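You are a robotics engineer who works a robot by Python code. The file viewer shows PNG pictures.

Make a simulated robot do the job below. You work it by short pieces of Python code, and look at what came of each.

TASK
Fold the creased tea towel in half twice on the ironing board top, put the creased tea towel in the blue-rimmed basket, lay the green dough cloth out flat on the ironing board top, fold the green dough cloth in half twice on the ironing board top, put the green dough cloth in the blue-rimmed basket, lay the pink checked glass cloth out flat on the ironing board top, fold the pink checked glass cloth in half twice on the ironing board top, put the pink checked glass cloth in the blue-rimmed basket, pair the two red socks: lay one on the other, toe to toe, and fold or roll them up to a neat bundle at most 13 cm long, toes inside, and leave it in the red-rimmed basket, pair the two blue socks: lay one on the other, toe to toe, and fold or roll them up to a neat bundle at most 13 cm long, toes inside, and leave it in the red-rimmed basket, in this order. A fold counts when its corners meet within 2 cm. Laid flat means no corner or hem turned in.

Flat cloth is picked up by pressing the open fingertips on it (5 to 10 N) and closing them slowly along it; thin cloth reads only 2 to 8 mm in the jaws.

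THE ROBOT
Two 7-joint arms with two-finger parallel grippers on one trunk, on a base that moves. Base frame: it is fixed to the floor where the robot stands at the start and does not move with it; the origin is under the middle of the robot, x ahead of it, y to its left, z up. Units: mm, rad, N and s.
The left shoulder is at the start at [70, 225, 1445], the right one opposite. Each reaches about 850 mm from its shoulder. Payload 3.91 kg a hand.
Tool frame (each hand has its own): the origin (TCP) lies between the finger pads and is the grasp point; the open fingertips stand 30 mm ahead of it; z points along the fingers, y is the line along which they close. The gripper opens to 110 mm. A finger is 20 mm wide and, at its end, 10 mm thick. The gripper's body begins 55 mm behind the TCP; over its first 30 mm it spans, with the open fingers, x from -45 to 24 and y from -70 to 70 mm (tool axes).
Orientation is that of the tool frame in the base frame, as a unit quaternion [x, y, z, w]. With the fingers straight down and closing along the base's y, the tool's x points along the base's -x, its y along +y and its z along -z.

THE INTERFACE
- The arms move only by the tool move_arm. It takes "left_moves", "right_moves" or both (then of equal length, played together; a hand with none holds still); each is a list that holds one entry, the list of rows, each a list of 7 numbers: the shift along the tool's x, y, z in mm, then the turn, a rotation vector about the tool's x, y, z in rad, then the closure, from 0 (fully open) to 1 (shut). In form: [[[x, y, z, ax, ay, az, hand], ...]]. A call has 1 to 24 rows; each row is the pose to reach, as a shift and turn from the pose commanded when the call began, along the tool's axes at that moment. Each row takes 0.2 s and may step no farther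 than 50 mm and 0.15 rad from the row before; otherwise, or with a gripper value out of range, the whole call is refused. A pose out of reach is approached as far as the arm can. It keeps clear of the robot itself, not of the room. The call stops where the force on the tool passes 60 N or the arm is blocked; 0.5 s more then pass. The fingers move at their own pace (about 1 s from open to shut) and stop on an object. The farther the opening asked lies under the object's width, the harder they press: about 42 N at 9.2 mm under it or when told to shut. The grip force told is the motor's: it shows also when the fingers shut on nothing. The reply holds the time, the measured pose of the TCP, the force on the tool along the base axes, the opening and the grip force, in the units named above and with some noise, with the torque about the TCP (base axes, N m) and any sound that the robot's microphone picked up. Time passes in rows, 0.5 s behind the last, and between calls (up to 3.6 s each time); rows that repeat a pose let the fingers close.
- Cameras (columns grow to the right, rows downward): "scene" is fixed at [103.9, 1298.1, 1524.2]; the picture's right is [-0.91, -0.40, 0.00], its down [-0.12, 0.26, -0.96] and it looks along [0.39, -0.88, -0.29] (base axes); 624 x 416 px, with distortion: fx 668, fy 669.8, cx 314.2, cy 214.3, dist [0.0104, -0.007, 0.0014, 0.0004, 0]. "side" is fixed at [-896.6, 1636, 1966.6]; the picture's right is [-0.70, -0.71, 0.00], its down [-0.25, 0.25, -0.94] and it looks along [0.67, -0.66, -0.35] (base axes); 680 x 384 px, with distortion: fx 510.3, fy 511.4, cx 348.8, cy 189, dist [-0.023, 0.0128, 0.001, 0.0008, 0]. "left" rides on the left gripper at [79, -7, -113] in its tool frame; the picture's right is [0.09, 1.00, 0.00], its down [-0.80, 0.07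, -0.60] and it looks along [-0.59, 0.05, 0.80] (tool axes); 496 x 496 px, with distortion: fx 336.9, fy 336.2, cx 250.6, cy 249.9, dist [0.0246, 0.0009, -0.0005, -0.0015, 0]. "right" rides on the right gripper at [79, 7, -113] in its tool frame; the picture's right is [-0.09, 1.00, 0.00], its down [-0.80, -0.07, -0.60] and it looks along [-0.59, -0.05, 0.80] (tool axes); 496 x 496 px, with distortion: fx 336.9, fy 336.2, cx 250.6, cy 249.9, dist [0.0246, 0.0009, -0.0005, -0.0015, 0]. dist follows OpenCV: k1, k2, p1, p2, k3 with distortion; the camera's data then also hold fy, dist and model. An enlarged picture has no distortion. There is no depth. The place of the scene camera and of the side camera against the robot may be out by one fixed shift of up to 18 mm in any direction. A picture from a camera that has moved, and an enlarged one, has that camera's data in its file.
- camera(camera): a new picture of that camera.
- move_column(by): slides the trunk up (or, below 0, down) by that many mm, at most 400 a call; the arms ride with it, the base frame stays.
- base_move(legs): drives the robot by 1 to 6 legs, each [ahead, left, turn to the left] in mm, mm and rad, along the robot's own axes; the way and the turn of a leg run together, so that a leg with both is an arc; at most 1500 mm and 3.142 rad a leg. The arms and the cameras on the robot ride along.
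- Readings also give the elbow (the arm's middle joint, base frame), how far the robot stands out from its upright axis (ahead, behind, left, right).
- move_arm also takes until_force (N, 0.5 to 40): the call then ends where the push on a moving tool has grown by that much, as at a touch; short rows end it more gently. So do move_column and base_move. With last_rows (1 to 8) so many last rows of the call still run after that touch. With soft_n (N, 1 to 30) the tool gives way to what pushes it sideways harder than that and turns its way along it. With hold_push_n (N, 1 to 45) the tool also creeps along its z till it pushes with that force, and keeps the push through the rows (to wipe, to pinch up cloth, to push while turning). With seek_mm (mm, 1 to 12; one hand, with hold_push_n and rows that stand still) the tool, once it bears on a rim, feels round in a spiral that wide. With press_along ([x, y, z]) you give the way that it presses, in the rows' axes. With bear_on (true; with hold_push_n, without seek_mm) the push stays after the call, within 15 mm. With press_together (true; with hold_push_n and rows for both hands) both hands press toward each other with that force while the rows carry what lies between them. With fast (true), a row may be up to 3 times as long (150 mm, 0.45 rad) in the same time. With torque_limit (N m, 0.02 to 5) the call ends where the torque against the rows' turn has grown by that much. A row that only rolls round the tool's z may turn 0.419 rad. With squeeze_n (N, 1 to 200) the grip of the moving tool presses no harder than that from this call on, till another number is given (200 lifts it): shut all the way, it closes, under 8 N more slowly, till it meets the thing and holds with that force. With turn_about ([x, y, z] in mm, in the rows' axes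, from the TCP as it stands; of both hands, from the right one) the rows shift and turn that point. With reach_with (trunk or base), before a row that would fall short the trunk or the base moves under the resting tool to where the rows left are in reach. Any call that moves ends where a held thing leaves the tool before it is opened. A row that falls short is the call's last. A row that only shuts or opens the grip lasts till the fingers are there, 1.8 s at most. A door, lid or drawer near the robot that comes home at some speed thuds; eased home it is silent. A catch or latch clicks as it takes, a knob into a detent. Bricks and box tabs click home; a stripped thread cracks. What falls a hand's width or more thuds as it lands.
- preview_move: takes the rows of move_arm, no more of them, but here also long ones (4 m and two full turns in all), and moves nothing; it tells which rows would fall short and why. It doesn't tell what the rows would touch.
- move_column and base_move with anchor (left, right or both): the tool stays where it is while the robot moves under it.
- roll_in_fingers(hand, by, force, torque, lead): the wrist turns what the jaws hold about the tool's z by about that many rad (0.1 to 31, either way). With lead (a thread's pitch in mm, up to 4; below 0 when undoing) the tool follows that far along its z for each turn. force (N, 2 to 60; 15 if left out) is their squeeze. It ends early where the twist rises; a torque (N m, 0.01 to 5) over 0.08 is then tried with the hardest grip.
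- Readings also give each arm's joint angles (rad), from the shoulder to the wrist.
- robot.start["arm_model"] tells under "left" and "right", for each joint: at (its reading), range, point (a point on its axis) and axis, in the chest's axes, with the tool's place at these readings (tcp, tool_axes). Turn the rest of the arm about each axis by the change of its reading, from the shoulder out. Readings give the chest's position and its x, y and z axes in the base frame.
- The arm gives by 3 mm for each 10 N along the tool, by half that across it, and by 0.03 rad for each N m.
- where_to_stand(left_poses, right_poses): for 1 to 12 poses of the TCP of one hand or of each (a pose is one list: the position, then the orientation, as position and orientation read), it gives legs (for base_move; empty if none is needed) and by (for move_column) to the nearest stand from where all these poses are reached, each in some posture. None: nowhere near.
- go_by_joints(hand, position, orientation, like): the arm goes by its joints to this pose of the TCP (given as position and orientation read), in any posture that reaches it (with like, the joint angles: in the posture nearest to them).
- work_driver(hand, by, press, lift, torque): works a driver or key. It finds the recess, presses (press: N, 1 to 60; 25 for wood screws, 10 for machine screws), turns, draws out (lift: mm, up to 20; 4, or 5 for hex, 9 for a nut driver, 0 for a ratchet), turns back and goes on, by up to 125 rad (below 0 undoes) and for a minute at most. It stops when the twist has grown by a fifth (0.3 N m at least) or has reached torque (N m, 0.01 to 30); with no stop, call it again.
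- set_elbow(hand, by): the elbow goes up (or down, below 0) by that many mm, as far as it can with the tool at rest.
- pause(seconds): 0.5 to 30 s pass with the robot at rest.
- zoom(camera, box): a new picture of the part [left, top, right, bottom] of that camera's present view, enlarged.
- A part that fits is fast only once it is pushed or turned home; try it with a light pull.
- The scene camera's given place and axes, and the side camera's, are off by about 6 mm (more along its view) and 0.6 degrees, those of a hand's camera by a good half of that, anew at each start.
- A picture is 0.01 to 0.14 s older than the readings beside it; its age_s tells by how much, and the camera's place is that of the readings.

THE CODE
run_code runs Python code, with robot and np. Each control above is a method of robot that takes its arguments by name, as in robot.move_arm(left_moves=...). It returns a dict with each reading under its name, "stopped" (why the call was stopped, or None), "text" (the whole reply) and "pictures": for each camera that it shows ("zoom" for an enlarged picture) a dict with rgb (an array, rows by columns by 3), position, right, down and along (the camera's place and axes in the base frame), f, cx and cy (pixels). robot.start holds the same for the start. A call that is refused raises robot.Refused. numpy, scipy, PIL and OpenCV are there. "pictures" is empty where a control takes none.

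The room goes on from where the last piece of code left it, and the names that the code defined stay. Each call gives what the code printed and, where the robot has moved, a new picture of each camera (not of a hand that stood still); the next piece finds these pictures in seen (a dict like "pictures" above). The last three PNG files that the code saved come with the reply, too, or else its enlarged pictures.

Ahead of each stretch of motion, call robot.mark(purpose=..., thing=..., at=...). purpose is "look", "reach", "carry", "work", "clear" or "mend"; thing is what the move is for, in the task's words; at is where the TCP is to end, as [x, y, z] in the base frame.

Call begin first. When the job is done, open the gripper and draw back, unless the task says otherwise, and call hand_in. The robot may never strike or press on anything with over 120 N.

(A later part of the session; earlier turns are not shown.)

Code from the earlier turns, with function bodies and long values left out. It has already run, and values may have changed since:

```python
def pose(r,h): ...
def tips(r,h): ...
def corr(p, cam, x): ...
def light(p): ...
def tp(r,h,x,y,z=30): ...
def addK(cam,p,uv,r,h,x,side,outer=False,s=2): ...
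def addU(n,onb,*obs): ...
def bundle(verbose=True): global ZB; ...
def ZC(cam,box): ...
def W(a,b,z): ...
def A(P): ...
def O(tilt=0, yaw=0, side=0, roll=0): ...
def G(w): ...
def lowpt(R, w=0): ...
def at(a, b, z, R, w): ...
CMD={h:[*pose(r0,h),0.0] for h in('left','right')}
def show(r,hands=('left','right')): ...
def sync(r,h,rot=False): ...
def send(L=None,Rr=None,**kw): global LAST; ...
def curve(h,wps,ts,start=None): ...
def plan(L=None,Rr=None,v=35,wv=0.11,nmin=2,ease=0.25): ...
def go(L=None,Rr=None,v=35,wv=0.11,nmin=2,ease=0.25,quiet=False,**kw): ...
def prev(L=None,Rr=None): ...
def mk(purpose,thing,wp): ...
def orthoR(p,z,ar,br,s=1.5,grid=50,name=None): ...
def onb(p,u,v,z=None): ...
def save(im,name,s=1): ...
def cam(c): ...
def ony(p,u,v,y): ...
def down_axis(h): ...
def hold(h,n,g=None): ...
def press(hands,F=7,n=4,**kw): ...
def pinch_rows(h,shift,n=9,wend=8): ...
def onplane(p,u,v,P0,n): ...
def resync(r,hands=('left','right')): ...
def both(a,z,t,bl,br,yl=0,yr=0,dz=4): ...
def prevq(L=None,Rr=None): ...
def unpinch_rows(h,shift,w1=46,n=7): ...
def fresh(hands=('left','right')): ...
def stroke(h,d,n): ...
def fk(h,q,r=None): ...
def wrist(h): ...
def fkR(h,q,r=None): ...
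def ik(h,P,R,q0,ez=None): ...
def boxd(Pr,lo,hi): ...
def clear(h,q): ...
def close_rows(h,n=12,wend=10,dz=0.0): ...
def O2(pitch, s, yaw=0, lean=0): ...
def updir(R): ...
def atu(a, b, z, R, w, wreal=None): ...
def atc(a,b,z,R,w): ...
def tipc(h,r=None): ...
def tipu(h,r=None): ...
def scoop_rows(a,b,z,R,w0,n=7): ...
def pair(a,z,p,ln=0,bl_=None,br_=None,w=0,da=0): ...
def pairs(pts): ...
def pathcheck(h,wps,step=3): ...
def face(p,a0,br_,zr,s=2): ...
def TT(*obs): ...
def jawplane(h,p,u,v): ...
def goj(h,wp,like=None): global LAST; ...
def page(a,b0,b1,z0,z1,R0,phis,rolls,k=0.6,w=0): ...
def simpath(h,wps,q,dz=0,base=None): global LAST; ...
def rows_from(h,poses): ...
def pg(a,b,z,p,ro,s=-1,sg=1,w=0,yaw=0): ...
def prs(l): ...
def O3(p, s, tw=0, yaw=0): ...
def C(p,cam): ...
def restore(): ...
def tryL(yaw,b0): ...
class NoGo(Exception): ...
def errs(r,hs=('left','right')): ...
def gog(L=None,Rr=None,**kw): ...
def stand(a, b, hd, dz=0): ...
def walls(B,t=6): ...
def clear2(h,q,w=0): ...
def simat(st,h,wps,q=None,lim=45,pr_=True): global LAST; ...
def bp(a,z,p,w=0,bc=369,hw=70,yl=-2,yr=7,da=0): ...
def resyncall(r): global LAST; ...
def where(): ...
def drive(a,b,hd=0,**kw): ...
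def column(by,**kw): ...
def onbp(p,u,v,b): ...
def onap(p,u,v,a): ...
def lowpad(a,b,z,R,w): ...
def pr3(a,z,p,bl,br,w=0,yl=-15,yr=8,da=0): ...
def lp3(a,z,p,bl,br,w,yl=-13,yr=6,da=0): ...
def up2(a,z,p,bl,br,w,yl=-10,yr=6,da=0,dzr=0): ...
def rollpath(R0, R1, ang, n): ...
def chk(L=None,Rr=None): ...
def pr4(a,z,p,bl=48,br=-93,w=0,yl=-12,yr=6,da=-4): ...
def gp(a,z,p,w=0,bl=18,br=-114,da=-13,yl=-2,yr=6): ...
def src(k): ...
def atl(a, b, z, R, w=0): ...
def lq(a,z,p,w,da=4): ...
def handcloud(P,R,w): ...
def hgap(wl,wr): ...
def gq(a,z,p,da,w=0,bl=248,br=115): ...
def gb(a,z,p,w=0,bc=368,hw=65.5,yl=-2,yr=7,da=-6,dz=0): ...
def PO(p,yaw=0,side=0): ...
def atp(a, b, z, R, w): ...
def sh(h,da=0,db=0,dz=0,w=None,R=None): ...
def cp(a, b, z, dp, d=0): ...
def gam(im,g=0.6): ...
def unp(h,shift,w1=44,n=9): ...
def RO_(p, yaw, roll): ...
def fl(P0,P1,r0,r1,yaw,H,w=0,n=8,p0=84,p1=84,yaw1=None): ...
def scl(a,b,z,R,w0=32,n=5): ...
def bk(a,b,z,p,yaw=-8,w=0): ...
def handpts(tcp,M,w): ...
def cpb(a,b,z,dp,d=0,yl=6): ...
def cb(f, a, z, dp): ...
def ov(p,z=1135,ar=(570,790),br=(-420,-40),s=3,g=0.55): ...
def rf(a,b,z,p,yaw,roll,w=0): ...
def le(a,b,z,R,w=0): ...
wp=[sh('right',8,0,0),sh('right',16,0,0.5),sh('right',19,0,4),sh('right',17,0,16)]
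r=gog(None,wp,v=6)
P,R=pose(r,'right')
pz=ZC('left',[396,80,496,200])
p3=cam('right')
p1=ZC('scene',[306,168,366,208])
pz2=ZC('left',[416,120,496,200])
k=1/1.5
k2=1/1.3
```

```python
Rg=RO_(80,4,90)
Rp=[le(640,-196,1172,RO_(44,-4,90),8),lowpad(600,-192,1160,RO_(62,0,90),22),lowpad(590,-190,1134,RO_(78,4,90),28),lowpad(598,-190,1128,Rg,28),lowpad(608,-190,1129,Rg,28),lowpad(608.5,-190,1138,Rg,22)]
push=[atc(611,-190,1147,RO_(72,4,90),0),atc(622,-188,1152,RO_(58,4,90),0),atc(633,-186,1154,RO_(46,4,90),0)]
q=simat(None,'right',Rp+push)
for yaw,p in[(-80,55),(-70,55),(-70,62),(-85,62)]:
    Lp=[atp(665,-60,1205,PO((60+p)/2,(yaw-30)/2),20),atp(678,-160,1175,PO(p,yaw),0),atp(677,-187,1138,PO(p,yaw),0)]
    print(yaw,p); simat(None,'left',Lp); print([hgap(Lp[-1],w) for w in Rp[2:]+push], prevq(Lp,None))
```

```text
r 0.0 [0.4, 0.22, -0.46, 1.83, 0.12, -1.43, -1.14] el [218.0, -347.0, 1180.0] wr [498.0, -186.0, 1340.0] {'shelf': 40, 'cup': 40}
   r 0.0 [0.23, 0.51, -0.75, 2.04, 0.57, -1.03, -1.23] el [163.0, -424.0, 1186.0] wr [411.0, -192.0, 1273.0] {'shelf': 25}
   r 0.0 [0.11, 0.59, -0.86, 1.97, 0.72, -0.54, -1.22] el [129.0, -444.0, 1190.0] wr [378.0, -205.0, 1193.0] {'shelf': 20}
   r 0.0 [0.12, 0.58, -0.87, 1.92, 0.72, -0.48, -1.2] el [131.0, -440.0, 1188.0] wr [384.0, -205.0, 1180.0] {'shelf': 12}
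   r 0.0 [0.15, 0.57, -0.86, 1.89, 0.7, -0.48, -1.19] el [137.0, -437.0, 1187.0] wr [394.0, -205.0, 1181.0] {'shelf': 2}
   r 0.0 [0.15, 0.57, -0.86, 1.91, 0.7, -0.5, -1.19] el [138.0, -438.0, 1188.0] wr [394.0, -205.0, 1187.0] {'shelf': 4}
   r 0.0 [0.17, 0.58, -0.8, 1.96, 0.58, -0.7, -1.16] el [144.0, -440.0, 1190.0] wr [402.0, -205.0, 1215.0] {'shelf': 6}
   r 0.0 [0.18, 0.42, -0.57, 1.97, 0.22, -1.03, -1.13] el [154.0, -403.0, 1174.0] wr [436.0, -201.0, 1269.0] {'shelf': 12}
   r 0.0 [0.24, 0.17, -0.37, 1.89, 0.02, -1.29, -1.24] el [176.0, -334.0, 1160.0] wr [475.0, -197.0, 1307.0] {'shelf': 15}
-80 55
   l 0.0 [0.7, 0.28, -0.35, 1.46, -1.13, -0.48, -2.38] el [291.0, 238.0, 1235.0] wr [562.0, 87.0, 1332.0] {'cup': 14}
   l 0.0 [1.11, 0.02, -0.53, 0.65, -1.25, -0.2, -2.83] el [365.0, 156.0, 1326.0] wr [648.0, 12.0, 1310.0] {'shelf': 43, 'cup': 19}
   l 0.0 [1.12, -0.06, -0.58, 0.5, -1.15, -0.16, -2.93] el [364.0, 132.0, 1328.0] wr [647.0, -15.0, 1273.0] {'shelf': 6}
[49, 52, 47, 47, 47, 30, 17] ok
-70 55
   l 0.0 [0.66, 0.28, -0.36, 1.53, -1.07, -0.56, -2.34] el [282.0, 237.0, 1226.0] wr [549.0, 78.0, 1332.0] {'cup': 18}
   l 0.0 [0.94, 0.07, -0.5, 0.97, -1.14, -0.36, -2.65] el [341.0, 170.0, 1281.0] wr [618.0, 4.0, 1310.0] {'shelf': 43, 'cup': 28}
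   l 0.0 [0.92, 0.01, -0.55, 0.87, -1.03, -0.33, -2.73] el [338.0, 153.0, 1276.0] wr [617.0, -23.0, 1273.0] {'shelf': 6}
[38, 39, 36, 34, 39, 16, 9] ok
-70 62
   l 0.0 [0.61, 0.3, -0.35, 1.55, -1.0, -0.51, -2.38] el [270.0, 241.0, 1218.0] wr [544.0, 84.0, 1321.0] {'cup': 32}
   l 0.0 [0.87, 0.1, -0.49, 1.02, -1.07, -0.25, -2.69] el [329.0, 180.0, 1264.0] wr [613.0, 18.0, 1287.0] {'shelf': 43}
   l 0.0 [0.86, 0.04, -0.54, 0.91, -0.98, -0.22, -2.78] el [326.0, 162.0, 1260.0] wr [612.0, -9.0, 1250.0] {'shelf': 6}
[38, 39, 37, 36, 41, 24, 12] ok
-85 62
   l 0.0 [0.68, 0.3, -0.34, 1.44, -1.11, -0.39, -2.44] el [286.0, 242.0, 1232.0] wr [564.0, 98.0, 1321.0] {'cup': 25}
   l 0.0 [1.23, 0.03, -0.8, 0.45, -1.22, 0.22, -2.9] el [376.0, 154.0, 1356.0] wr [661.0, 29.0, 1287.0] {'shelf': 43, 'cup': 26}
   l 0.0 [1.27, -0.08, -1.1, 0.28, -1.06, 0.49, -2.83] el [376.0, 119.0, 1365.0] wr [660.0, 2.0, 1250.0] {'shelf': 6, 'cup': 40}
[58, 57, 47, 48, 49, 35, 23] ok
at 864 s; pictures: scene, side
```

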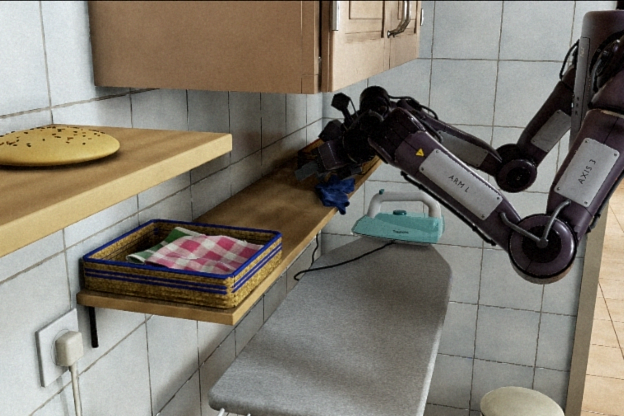

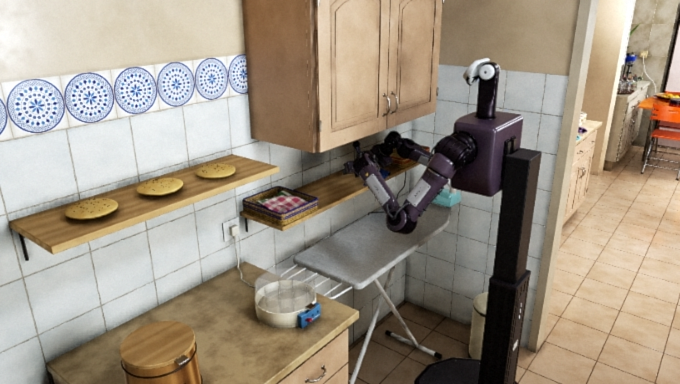

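```python
RL=PO(62,-73)
Lq=[atp(644,12,1212,PO(60,-34),36),atp(655,-35,1205,PO(61,-46),24),atp(672,-120,1185,PO(62,-66),8),atp(676,-183,1158,RL,0)]
Rq=[le(640,-196,1172,RO_(44,-4,90),8),lowpad(598,-192,1162,RO_(62,0,90),22),lowpad(586,-190,1136,RO_(78,4,90),30),lowpad(594,-190,1126,Rg,32)]
simat(None,'left',Lq); print([hgap(a_,b_) for a_,b_ in zip(Lq,Rq)])
mk('mend','blue socks',Rq[-1])
r=gog(Lq,Rq,v=26,wv=0.11)
p2=cam('left'); p3=cam('right'); save(gam(p2,0.55),'a.png',2); save(gam(p3,0.6),'b.png',2)
```

```text
l 0.0 [0.44, 0.41, -0.27, 1.84, -0.91, -0.71, -2.22] el [223.0, 275.0, 1201.0] wr [490.0, 116.0, 1331.0] {'cup': 27}
   l 0.0 [0.54, 0.35, -0.32, 1.66, -0.98, -0.54, -2.33] el [252.0, 257.0, 1210.0] wr [525.0, 100.0, 1321.0] {'cup': 36}
   l 0.0 [0.79, 0.19, -0.44, 1.2, -1.09, -0.29, -2.6] el [311.0, 209.0, 1248.0] wr [595.0, 53.0, 1297.0] {'cup': 44}
   l 0.0 [0.91, 0.05, -0.53, 0.89, -1.05, -0.19, -2.77] el [337.0, 165.0, 1274.0] wr [621.0, -2.0, 1270.0] {'shelf': 26}
[129, 105, 85, 55]
left tip [ 676.2 -183.2 1157. ] err [ 0.1 -0.3 -1. ] 0.004 w 0.0 gf 31.2 F [-0.2 -0.1  2.1] elb [ 333.  170. 1270.] q [ 0.9   0.07 -0.55  0.93 -1.05 -0.19 -2.74]
right tip [ 595.3 -191.4 1137.8] err [-1.5 -1.5 -4.1] 0.003 w 31.9 gf 0.0 F [-0.9 -2.1 -1.4] elb [ 158. -466. 1211.] q [ 0.26  0.68 -1.09  1.92  0.86 -0.53 -1.11]
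t 867.6 stopped None chest z 1443.2 []
at 868 s; pictures: scene, right, left, side, a.png, b.png
```

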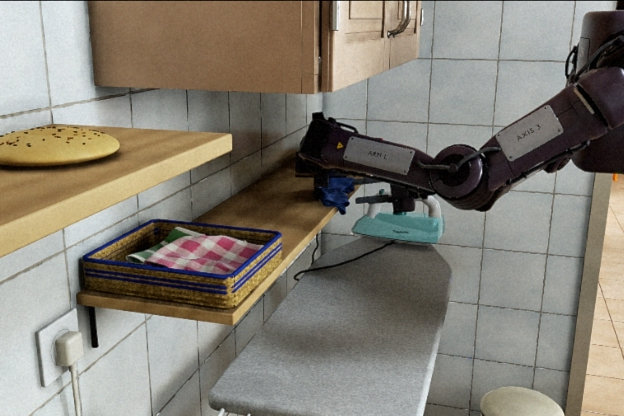

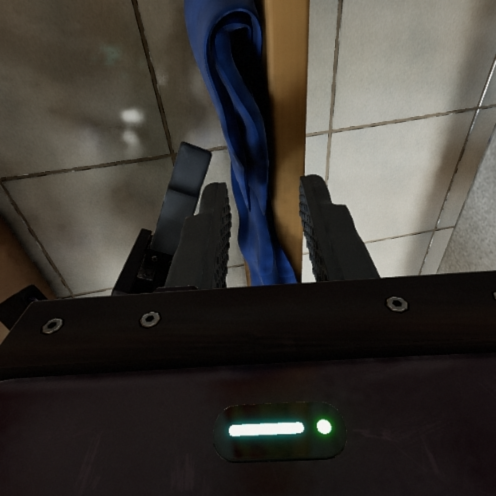

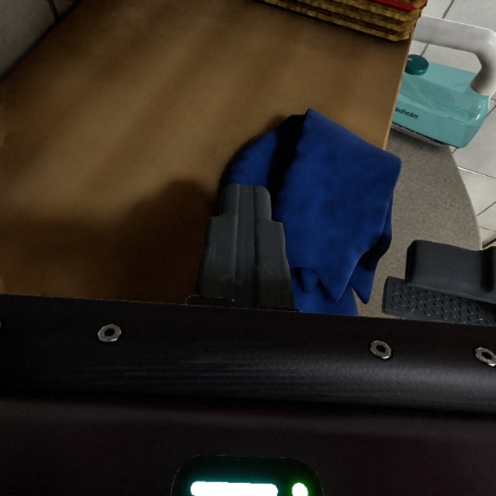

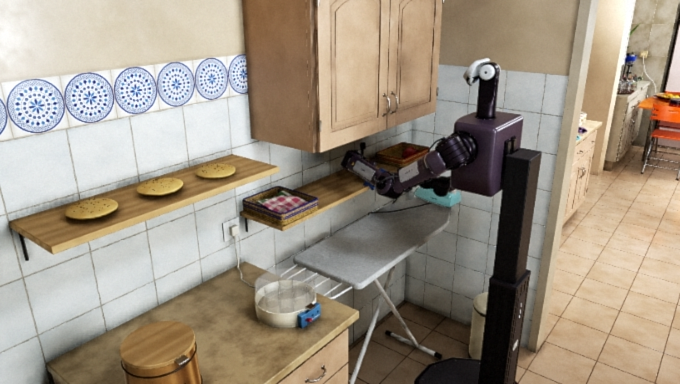

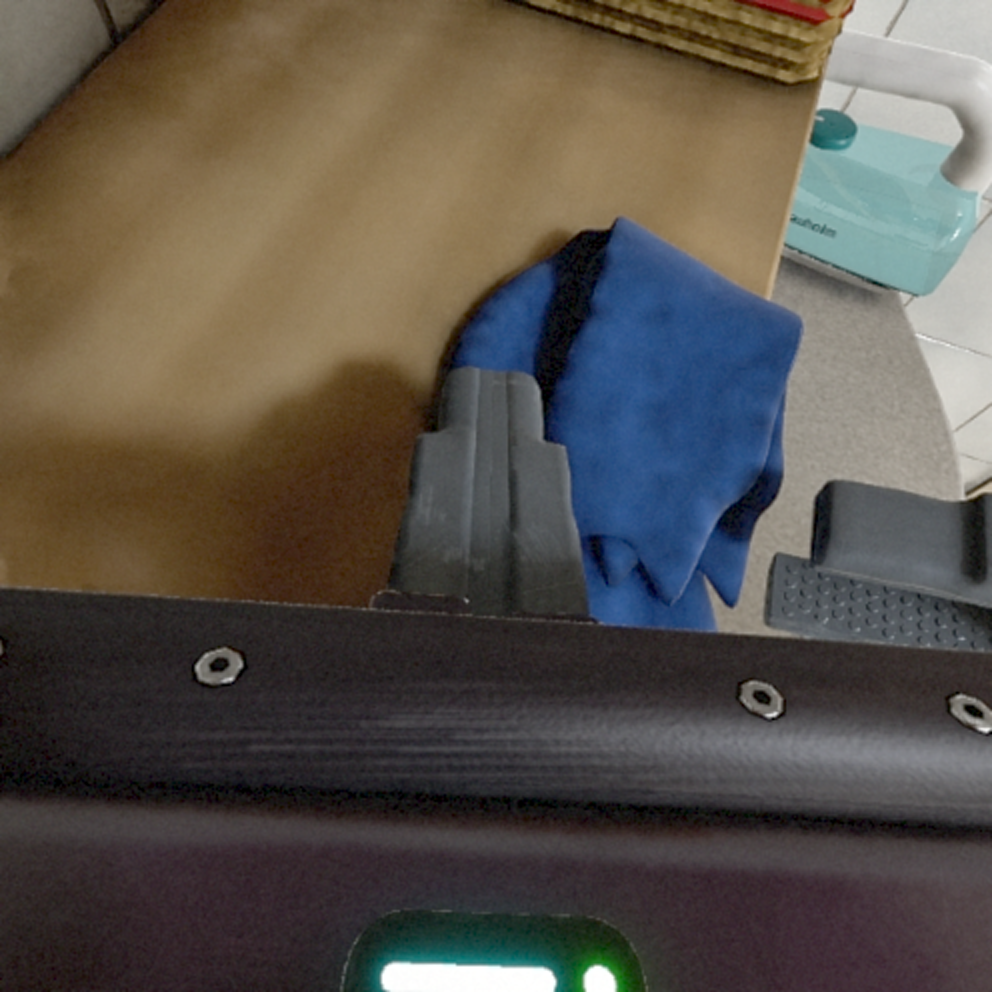

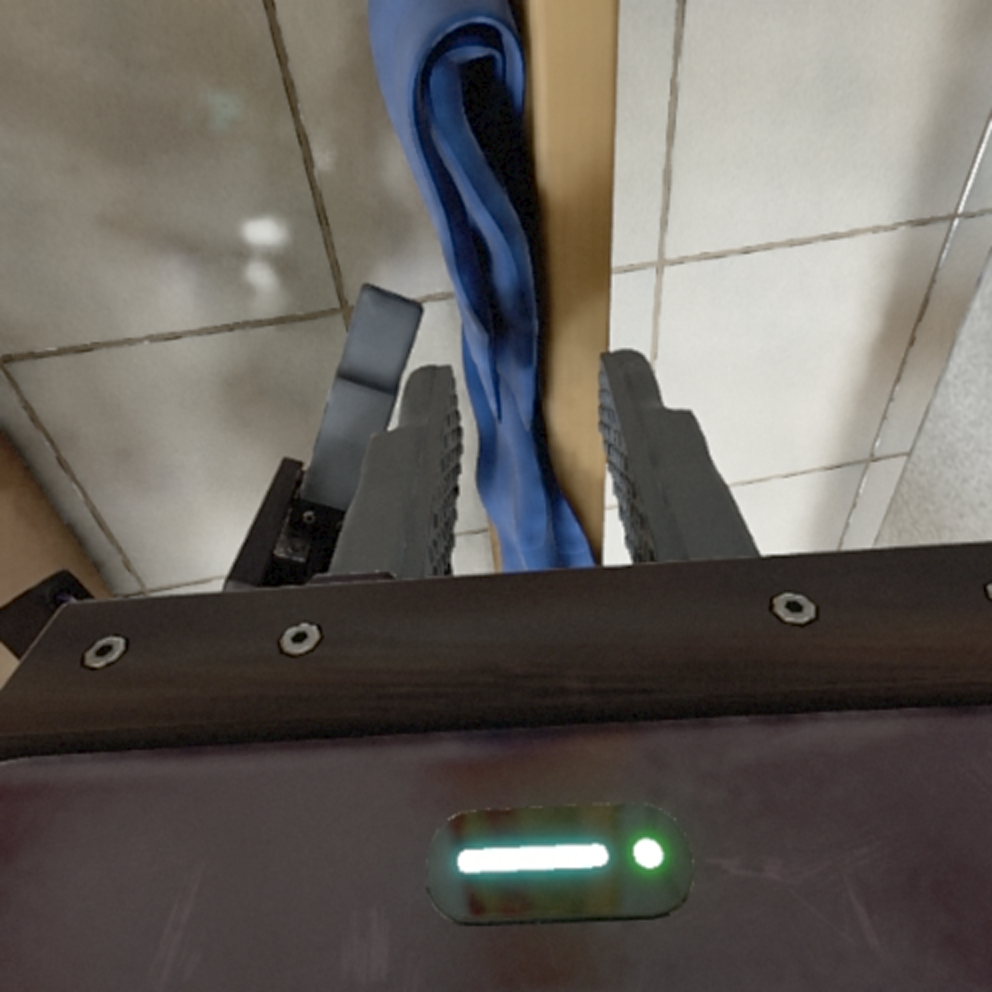

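```python
Lq=[atp(676,-184,1152,RL,0),atp(676,-185,1146,RL,0),atp(676,-186,1141,RL,0),atp(676,-186,1140,RL,0)]
Rq=[lowpad(606,-191,1129,Rg,32),lowpad(610,-191,1136,Rg,26),lowpad(610.5,-191,1146,Rg,20),lowpad(613,-191,1147.5,Rg,18)]
mk('mend','blue socks',Rq[-1])
r=gog(Lq,Rq,v=7,wv=0.11)
p2=cam('left'); p3=cam('right'); save(gam(p2,0.55)[90:340,180:460],'a.png',3.5); save(gam(p3,0.6)[40:300,150:380],'b.png',3.5)
```

```text
left tip [ 676.5 -187.  1139.3] err [ 0.4 -1.1 -0.7] 0.004 w 0.0 gf 30.9 F [0.9 0.6 1.6] elb [ 331.  166. 1269.] q [ 0.89  0.06 -0.57  0.89 -1.02 -0.16 -2.78]
right tip [ 613.4 -192.3 1152.4] err [-1.2 -1.5 -4. ] 0.006 w 18.0 gf 0.0 F [-1.6 -2.5 -1.2] elb [ 168. -464. 1213.] q [ 0.3   0.68 -1.05  1.92  0.8  -0.57 -1.08]
t 869.2 stopped None chest z 1443.2 []
at 869 s; pictures: scene, right, left, side, a.png, b.png
```

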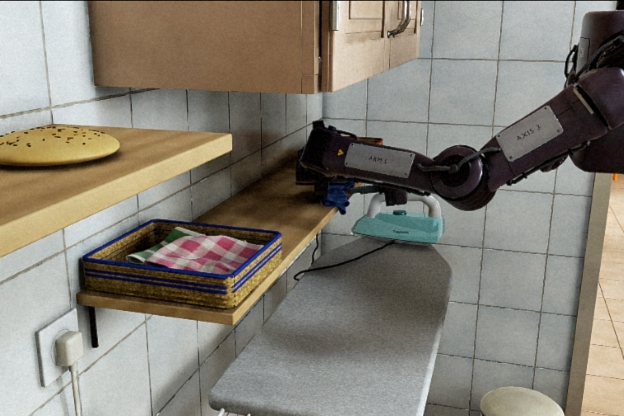

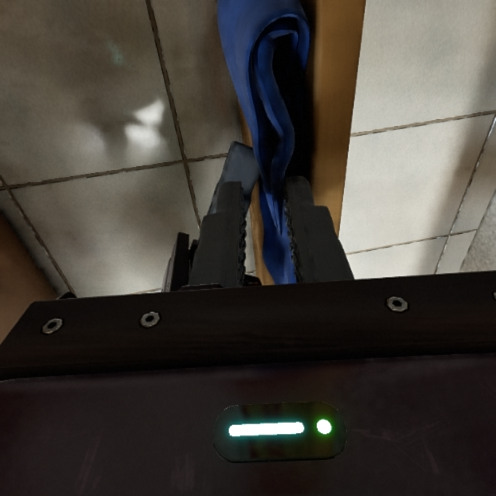

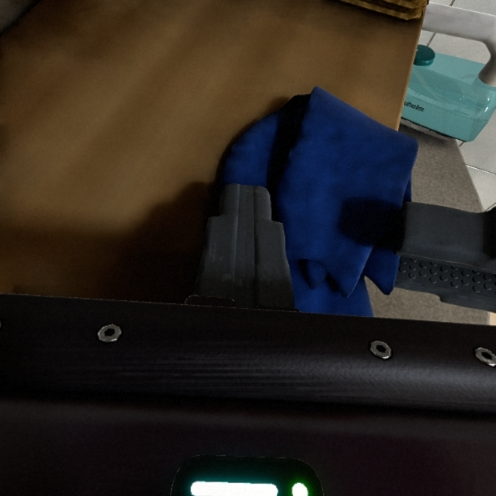

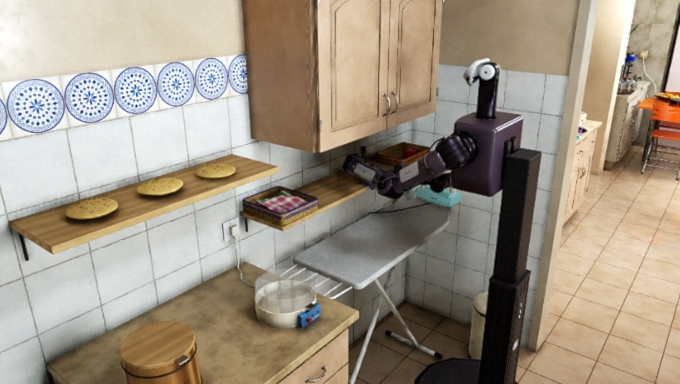

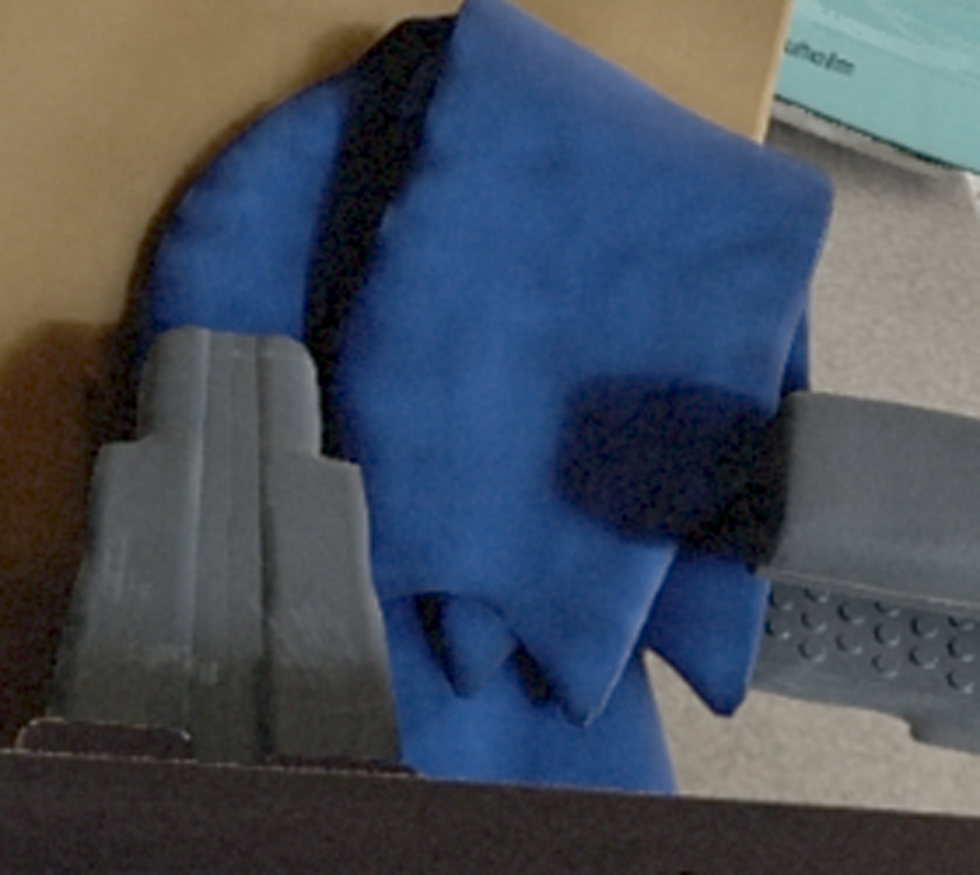

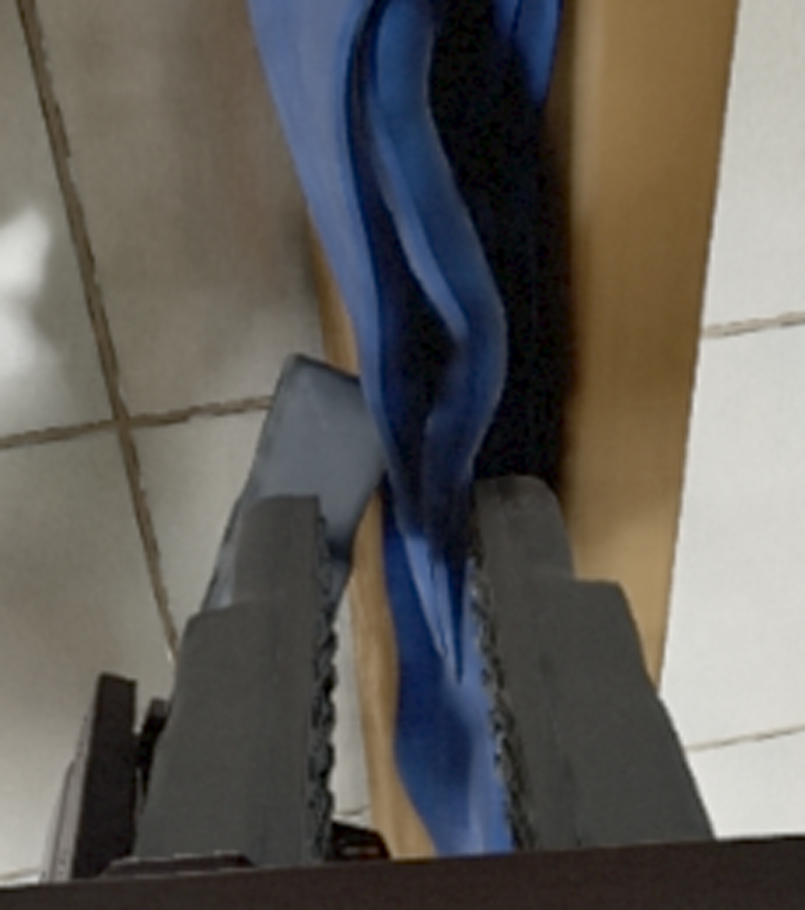

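```python
r=send(None,scl(613.5,-190.5,1147.5,Rg,w0=18,n=3)); show(r,['right'])
p2=cam('left'); p3=cam('right'); save(gam(p2,0.55)[90:340,180:460],'a.png',3.5); save(gam(p3,0.6)[40:300,150:380],'b.png',3.5)
```

```text
right tip [ 612.8 -192.5 1145.4] err [-1.1 -2.  -4. ] 0.003 w 2.0 gf 42.3 F [-1.  -1.9 -0.5] elb [ 167. -463. 1212.] q [ 0.3   0.67 -1.06  1.9   0.8  -0.56 -1.08]
t 870.6 stopped None chest z 1443.2 []
at 871 s; pictures: scene, right, side, a.png, b.png
```

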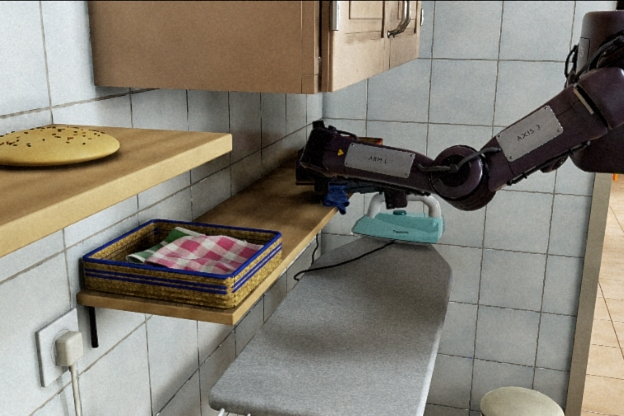

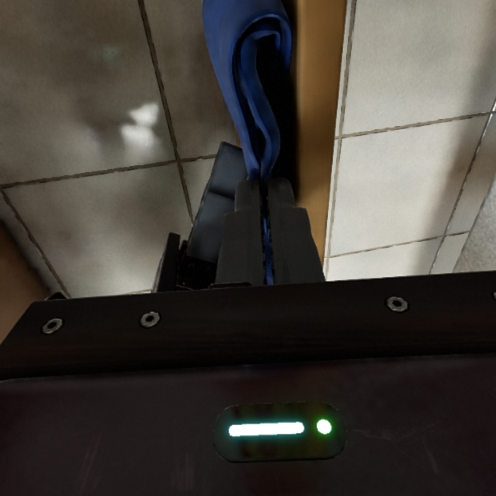

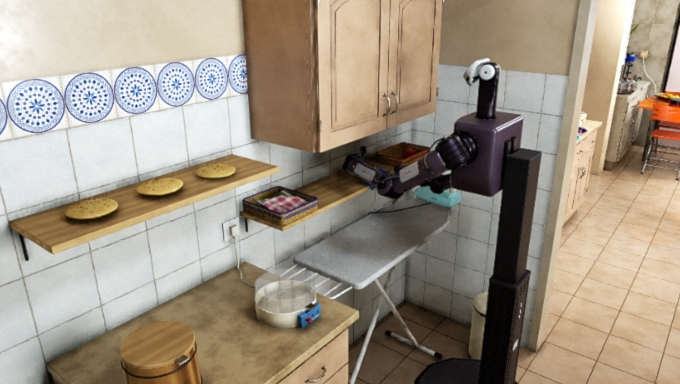

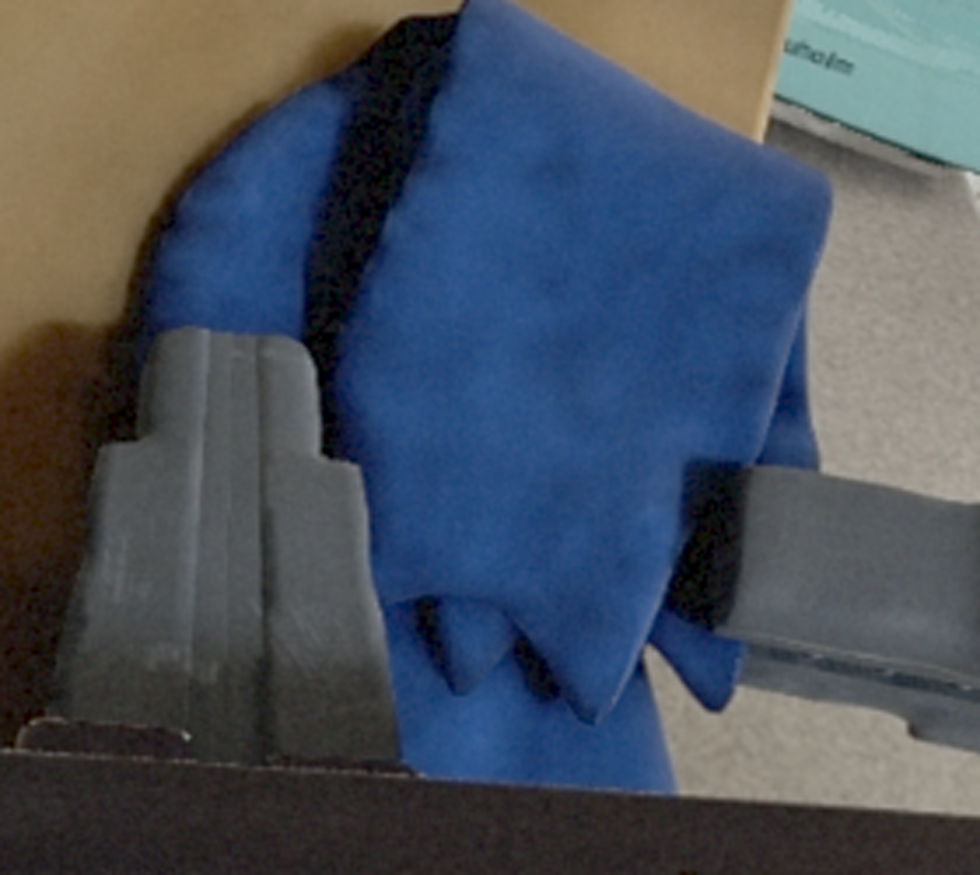

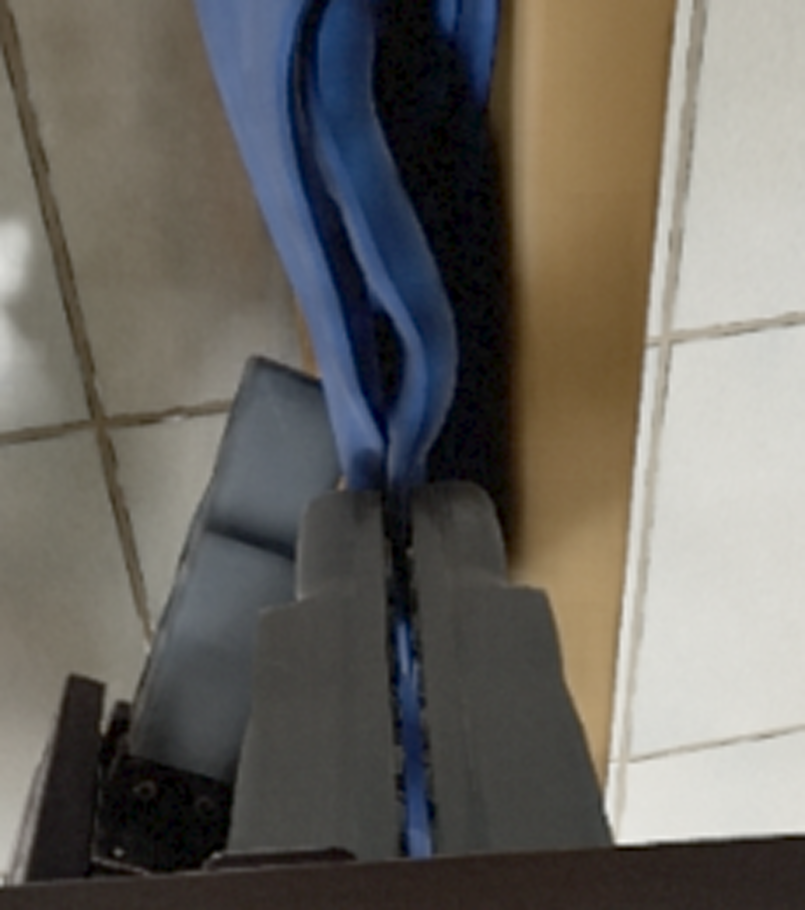

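```python
wp=[atc(618,-187,1154,RO_(79,1,90),0),atc(630,-183,1156,RO_(77,-5,90),0)]
print([hgap(CMD['left'],w) for w in wp])
mk('mend','blue socks',wp[-1])
r=gog(None,wp,v=6,wv=0.05)
p2=cam('left'); p3=cam('right'); save(gam(p2,0.55)[90:340,180:460],'a.png',3.5); save(gam(p3,0.6)[40:300,150:380],'b.png',3.5)
```

```text
[38, 22]
right tip [ 628.5 -184.1 1151.8] err [-1.5 -1.2 -4.1] 0.003 w 2.0 gf 41.8 F [-1.1 -1.1 -1.4] elb [ 189. -415. 1190.] q [ 0.35  0.49 -1.06  1.82  0.99 -0.7  -1.27]
t 872.7 stopped None chest z 1443.2 []
at 873 s; pictures: scene, right, side, a.png, b.png
```

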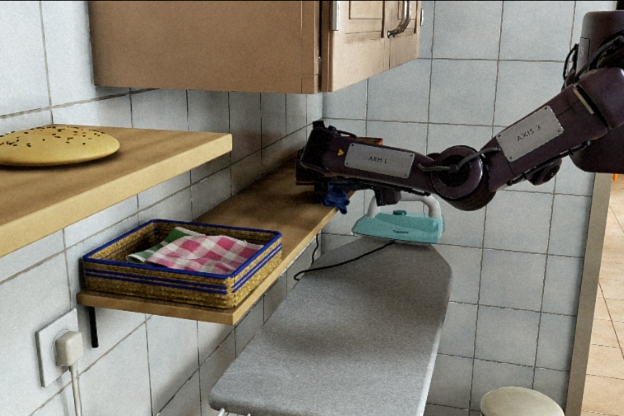

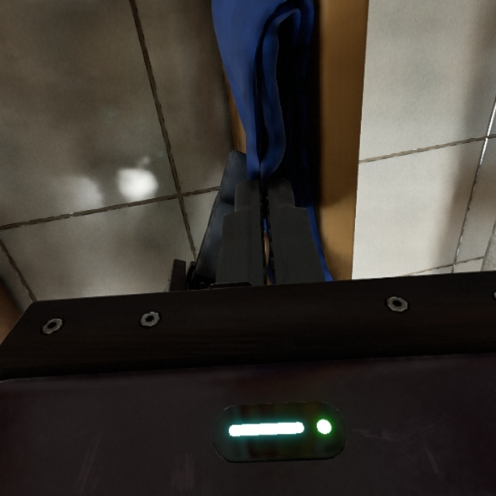

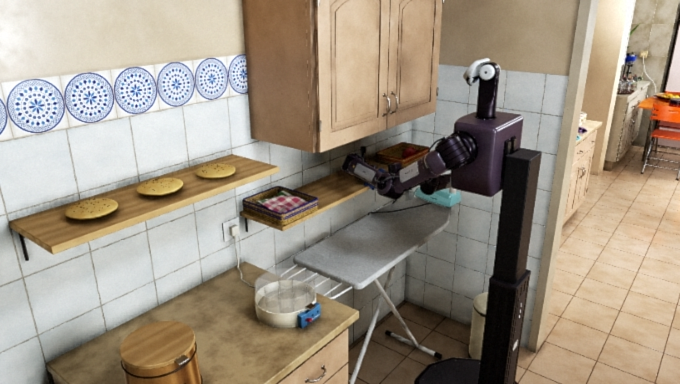

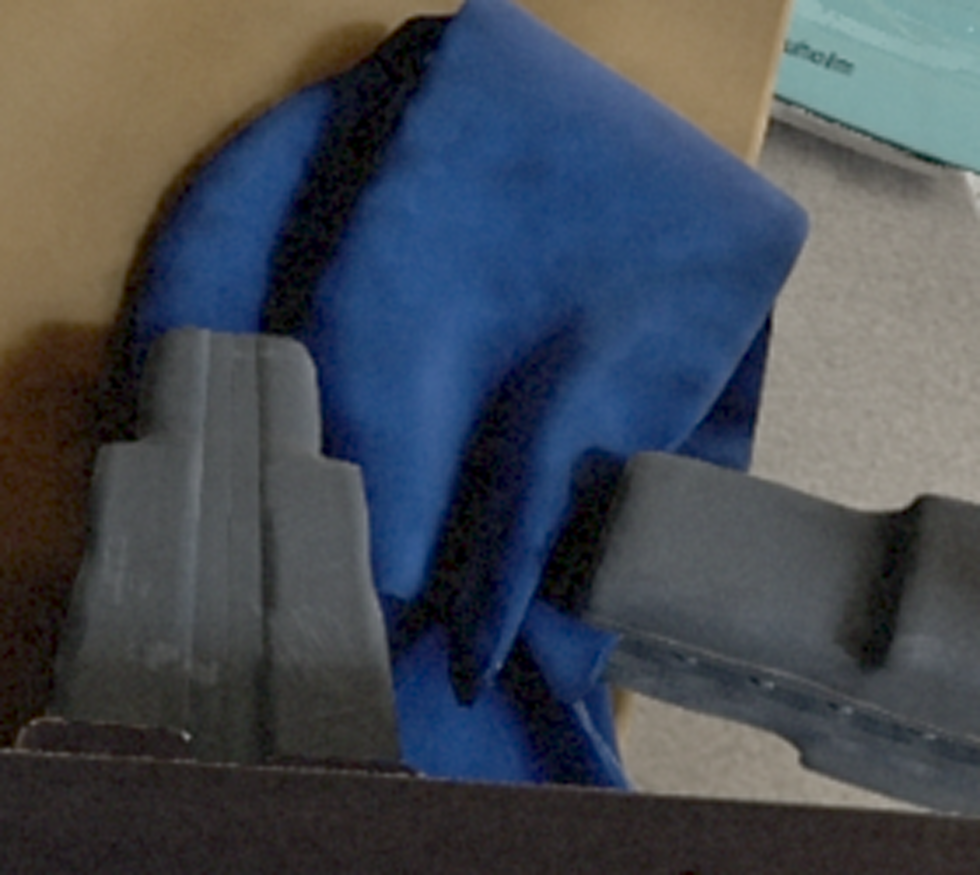

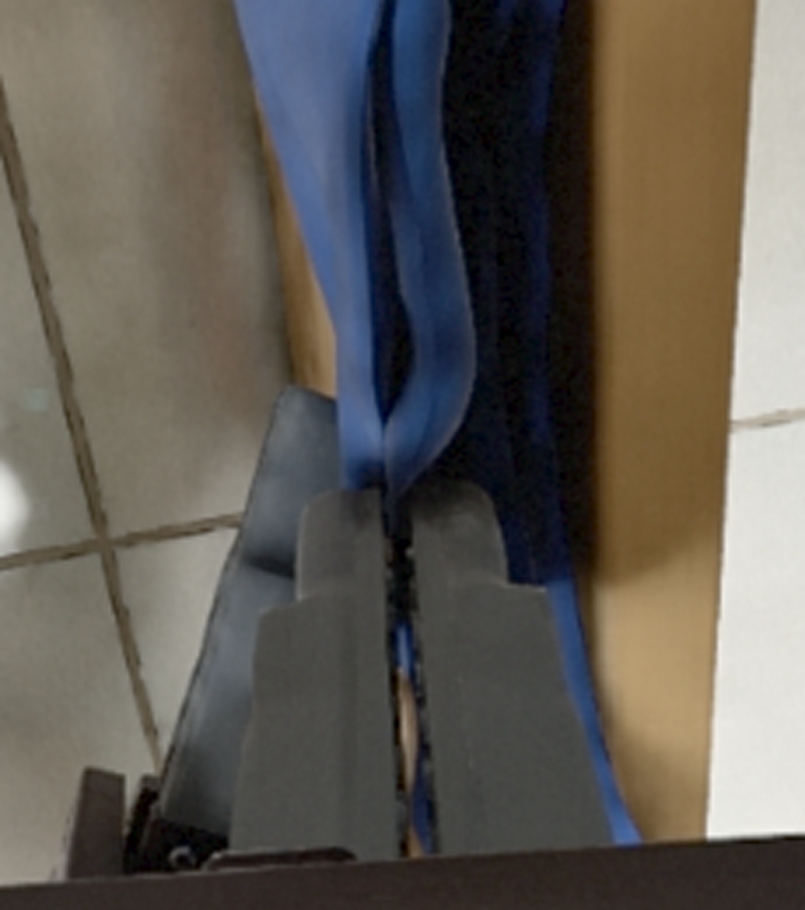

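```python
Rh=RO_(77,-4,90)
r=gog(None,[atc(634,-183,1156,Rh,0)],v=4,quiet=True)
rows=[lowpad(634,-183,1155,Rh,wl)[:2]+(G(w),) for wl,w in[(2,10),(7,16),(13,20),(18,20),(20,20)]]
r=send(None,rows); show(r,['right'])
p2=cam('left'); p3=cam('right'); save(gam(p2,0.55)[90:340,180:460],'a.png',3.5); save(gam(p3,0.6)[40:300,150:380],'b.png',3.5)
```

```text
right tip [ 634.7 -184.5 1161. ] err [-1.5 -1.4 -3.7] 0.004 w 20.0 gf 0.0 F [-1.3 -0.5 -1.9] elb [ 192. -418. 1193.] q [ 0.37  0.5  -1.04  1.83  0.94 -0.72 -1.26]
t 879.5 stopped None chest z 1443.2 []
at 880 s; pictures: scene, right, side, a.png, b.png
```

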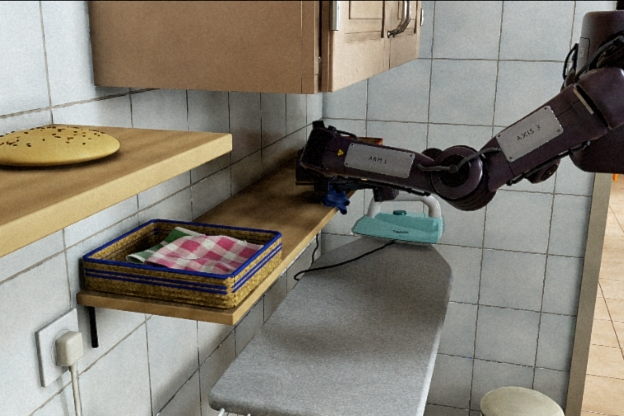

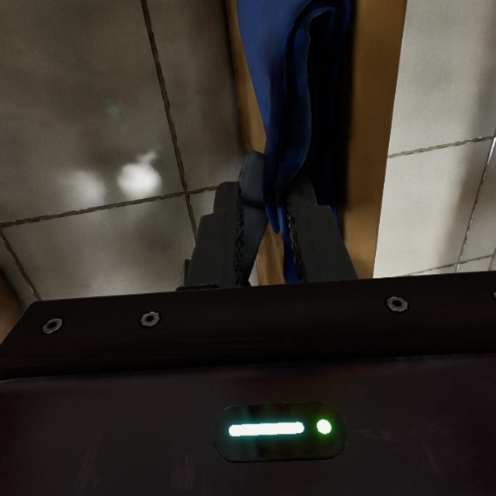

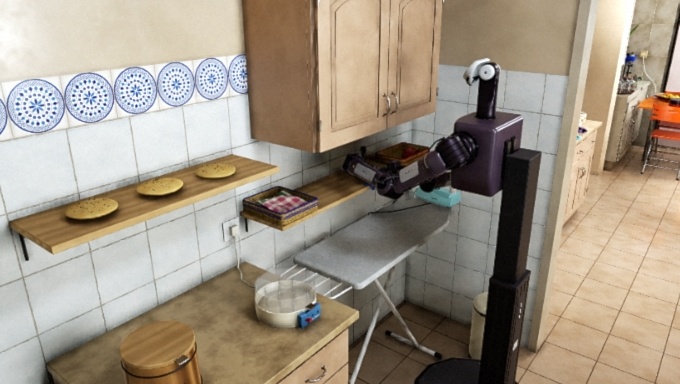

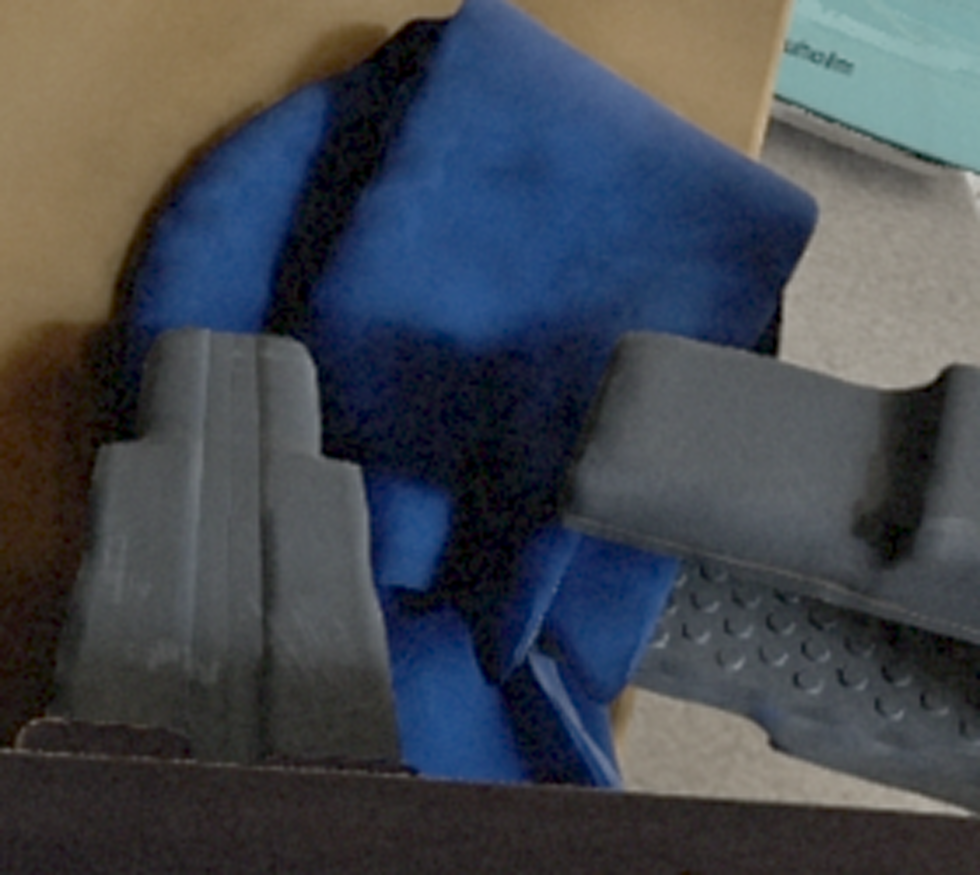

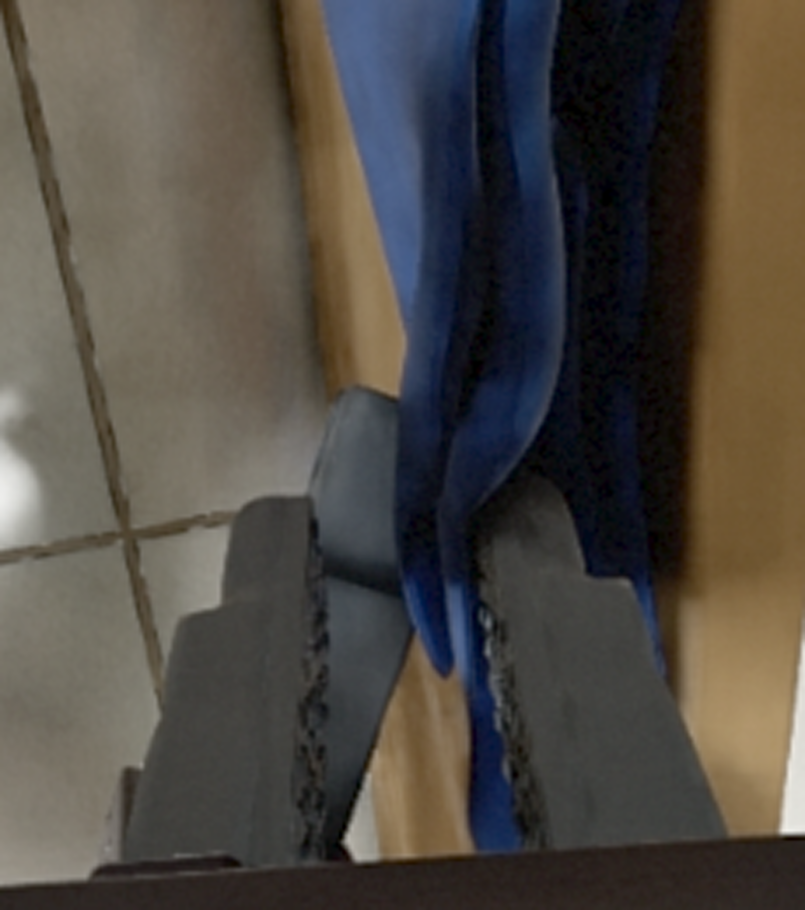

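```python
pz=ZC('left',[260,180,400,320]); save(gam(pz,0.45),'a.png',2)
pr=ZC('right',[215,120,335,280]); save(gam(pr,0.45),'b.png',2)
print(pz['rgb'].shape,pr['rgb'].shape)
```

```text
(496, 496, 3) (496, 496, 3)
at 880 s; pictures: a.png, b.png
```

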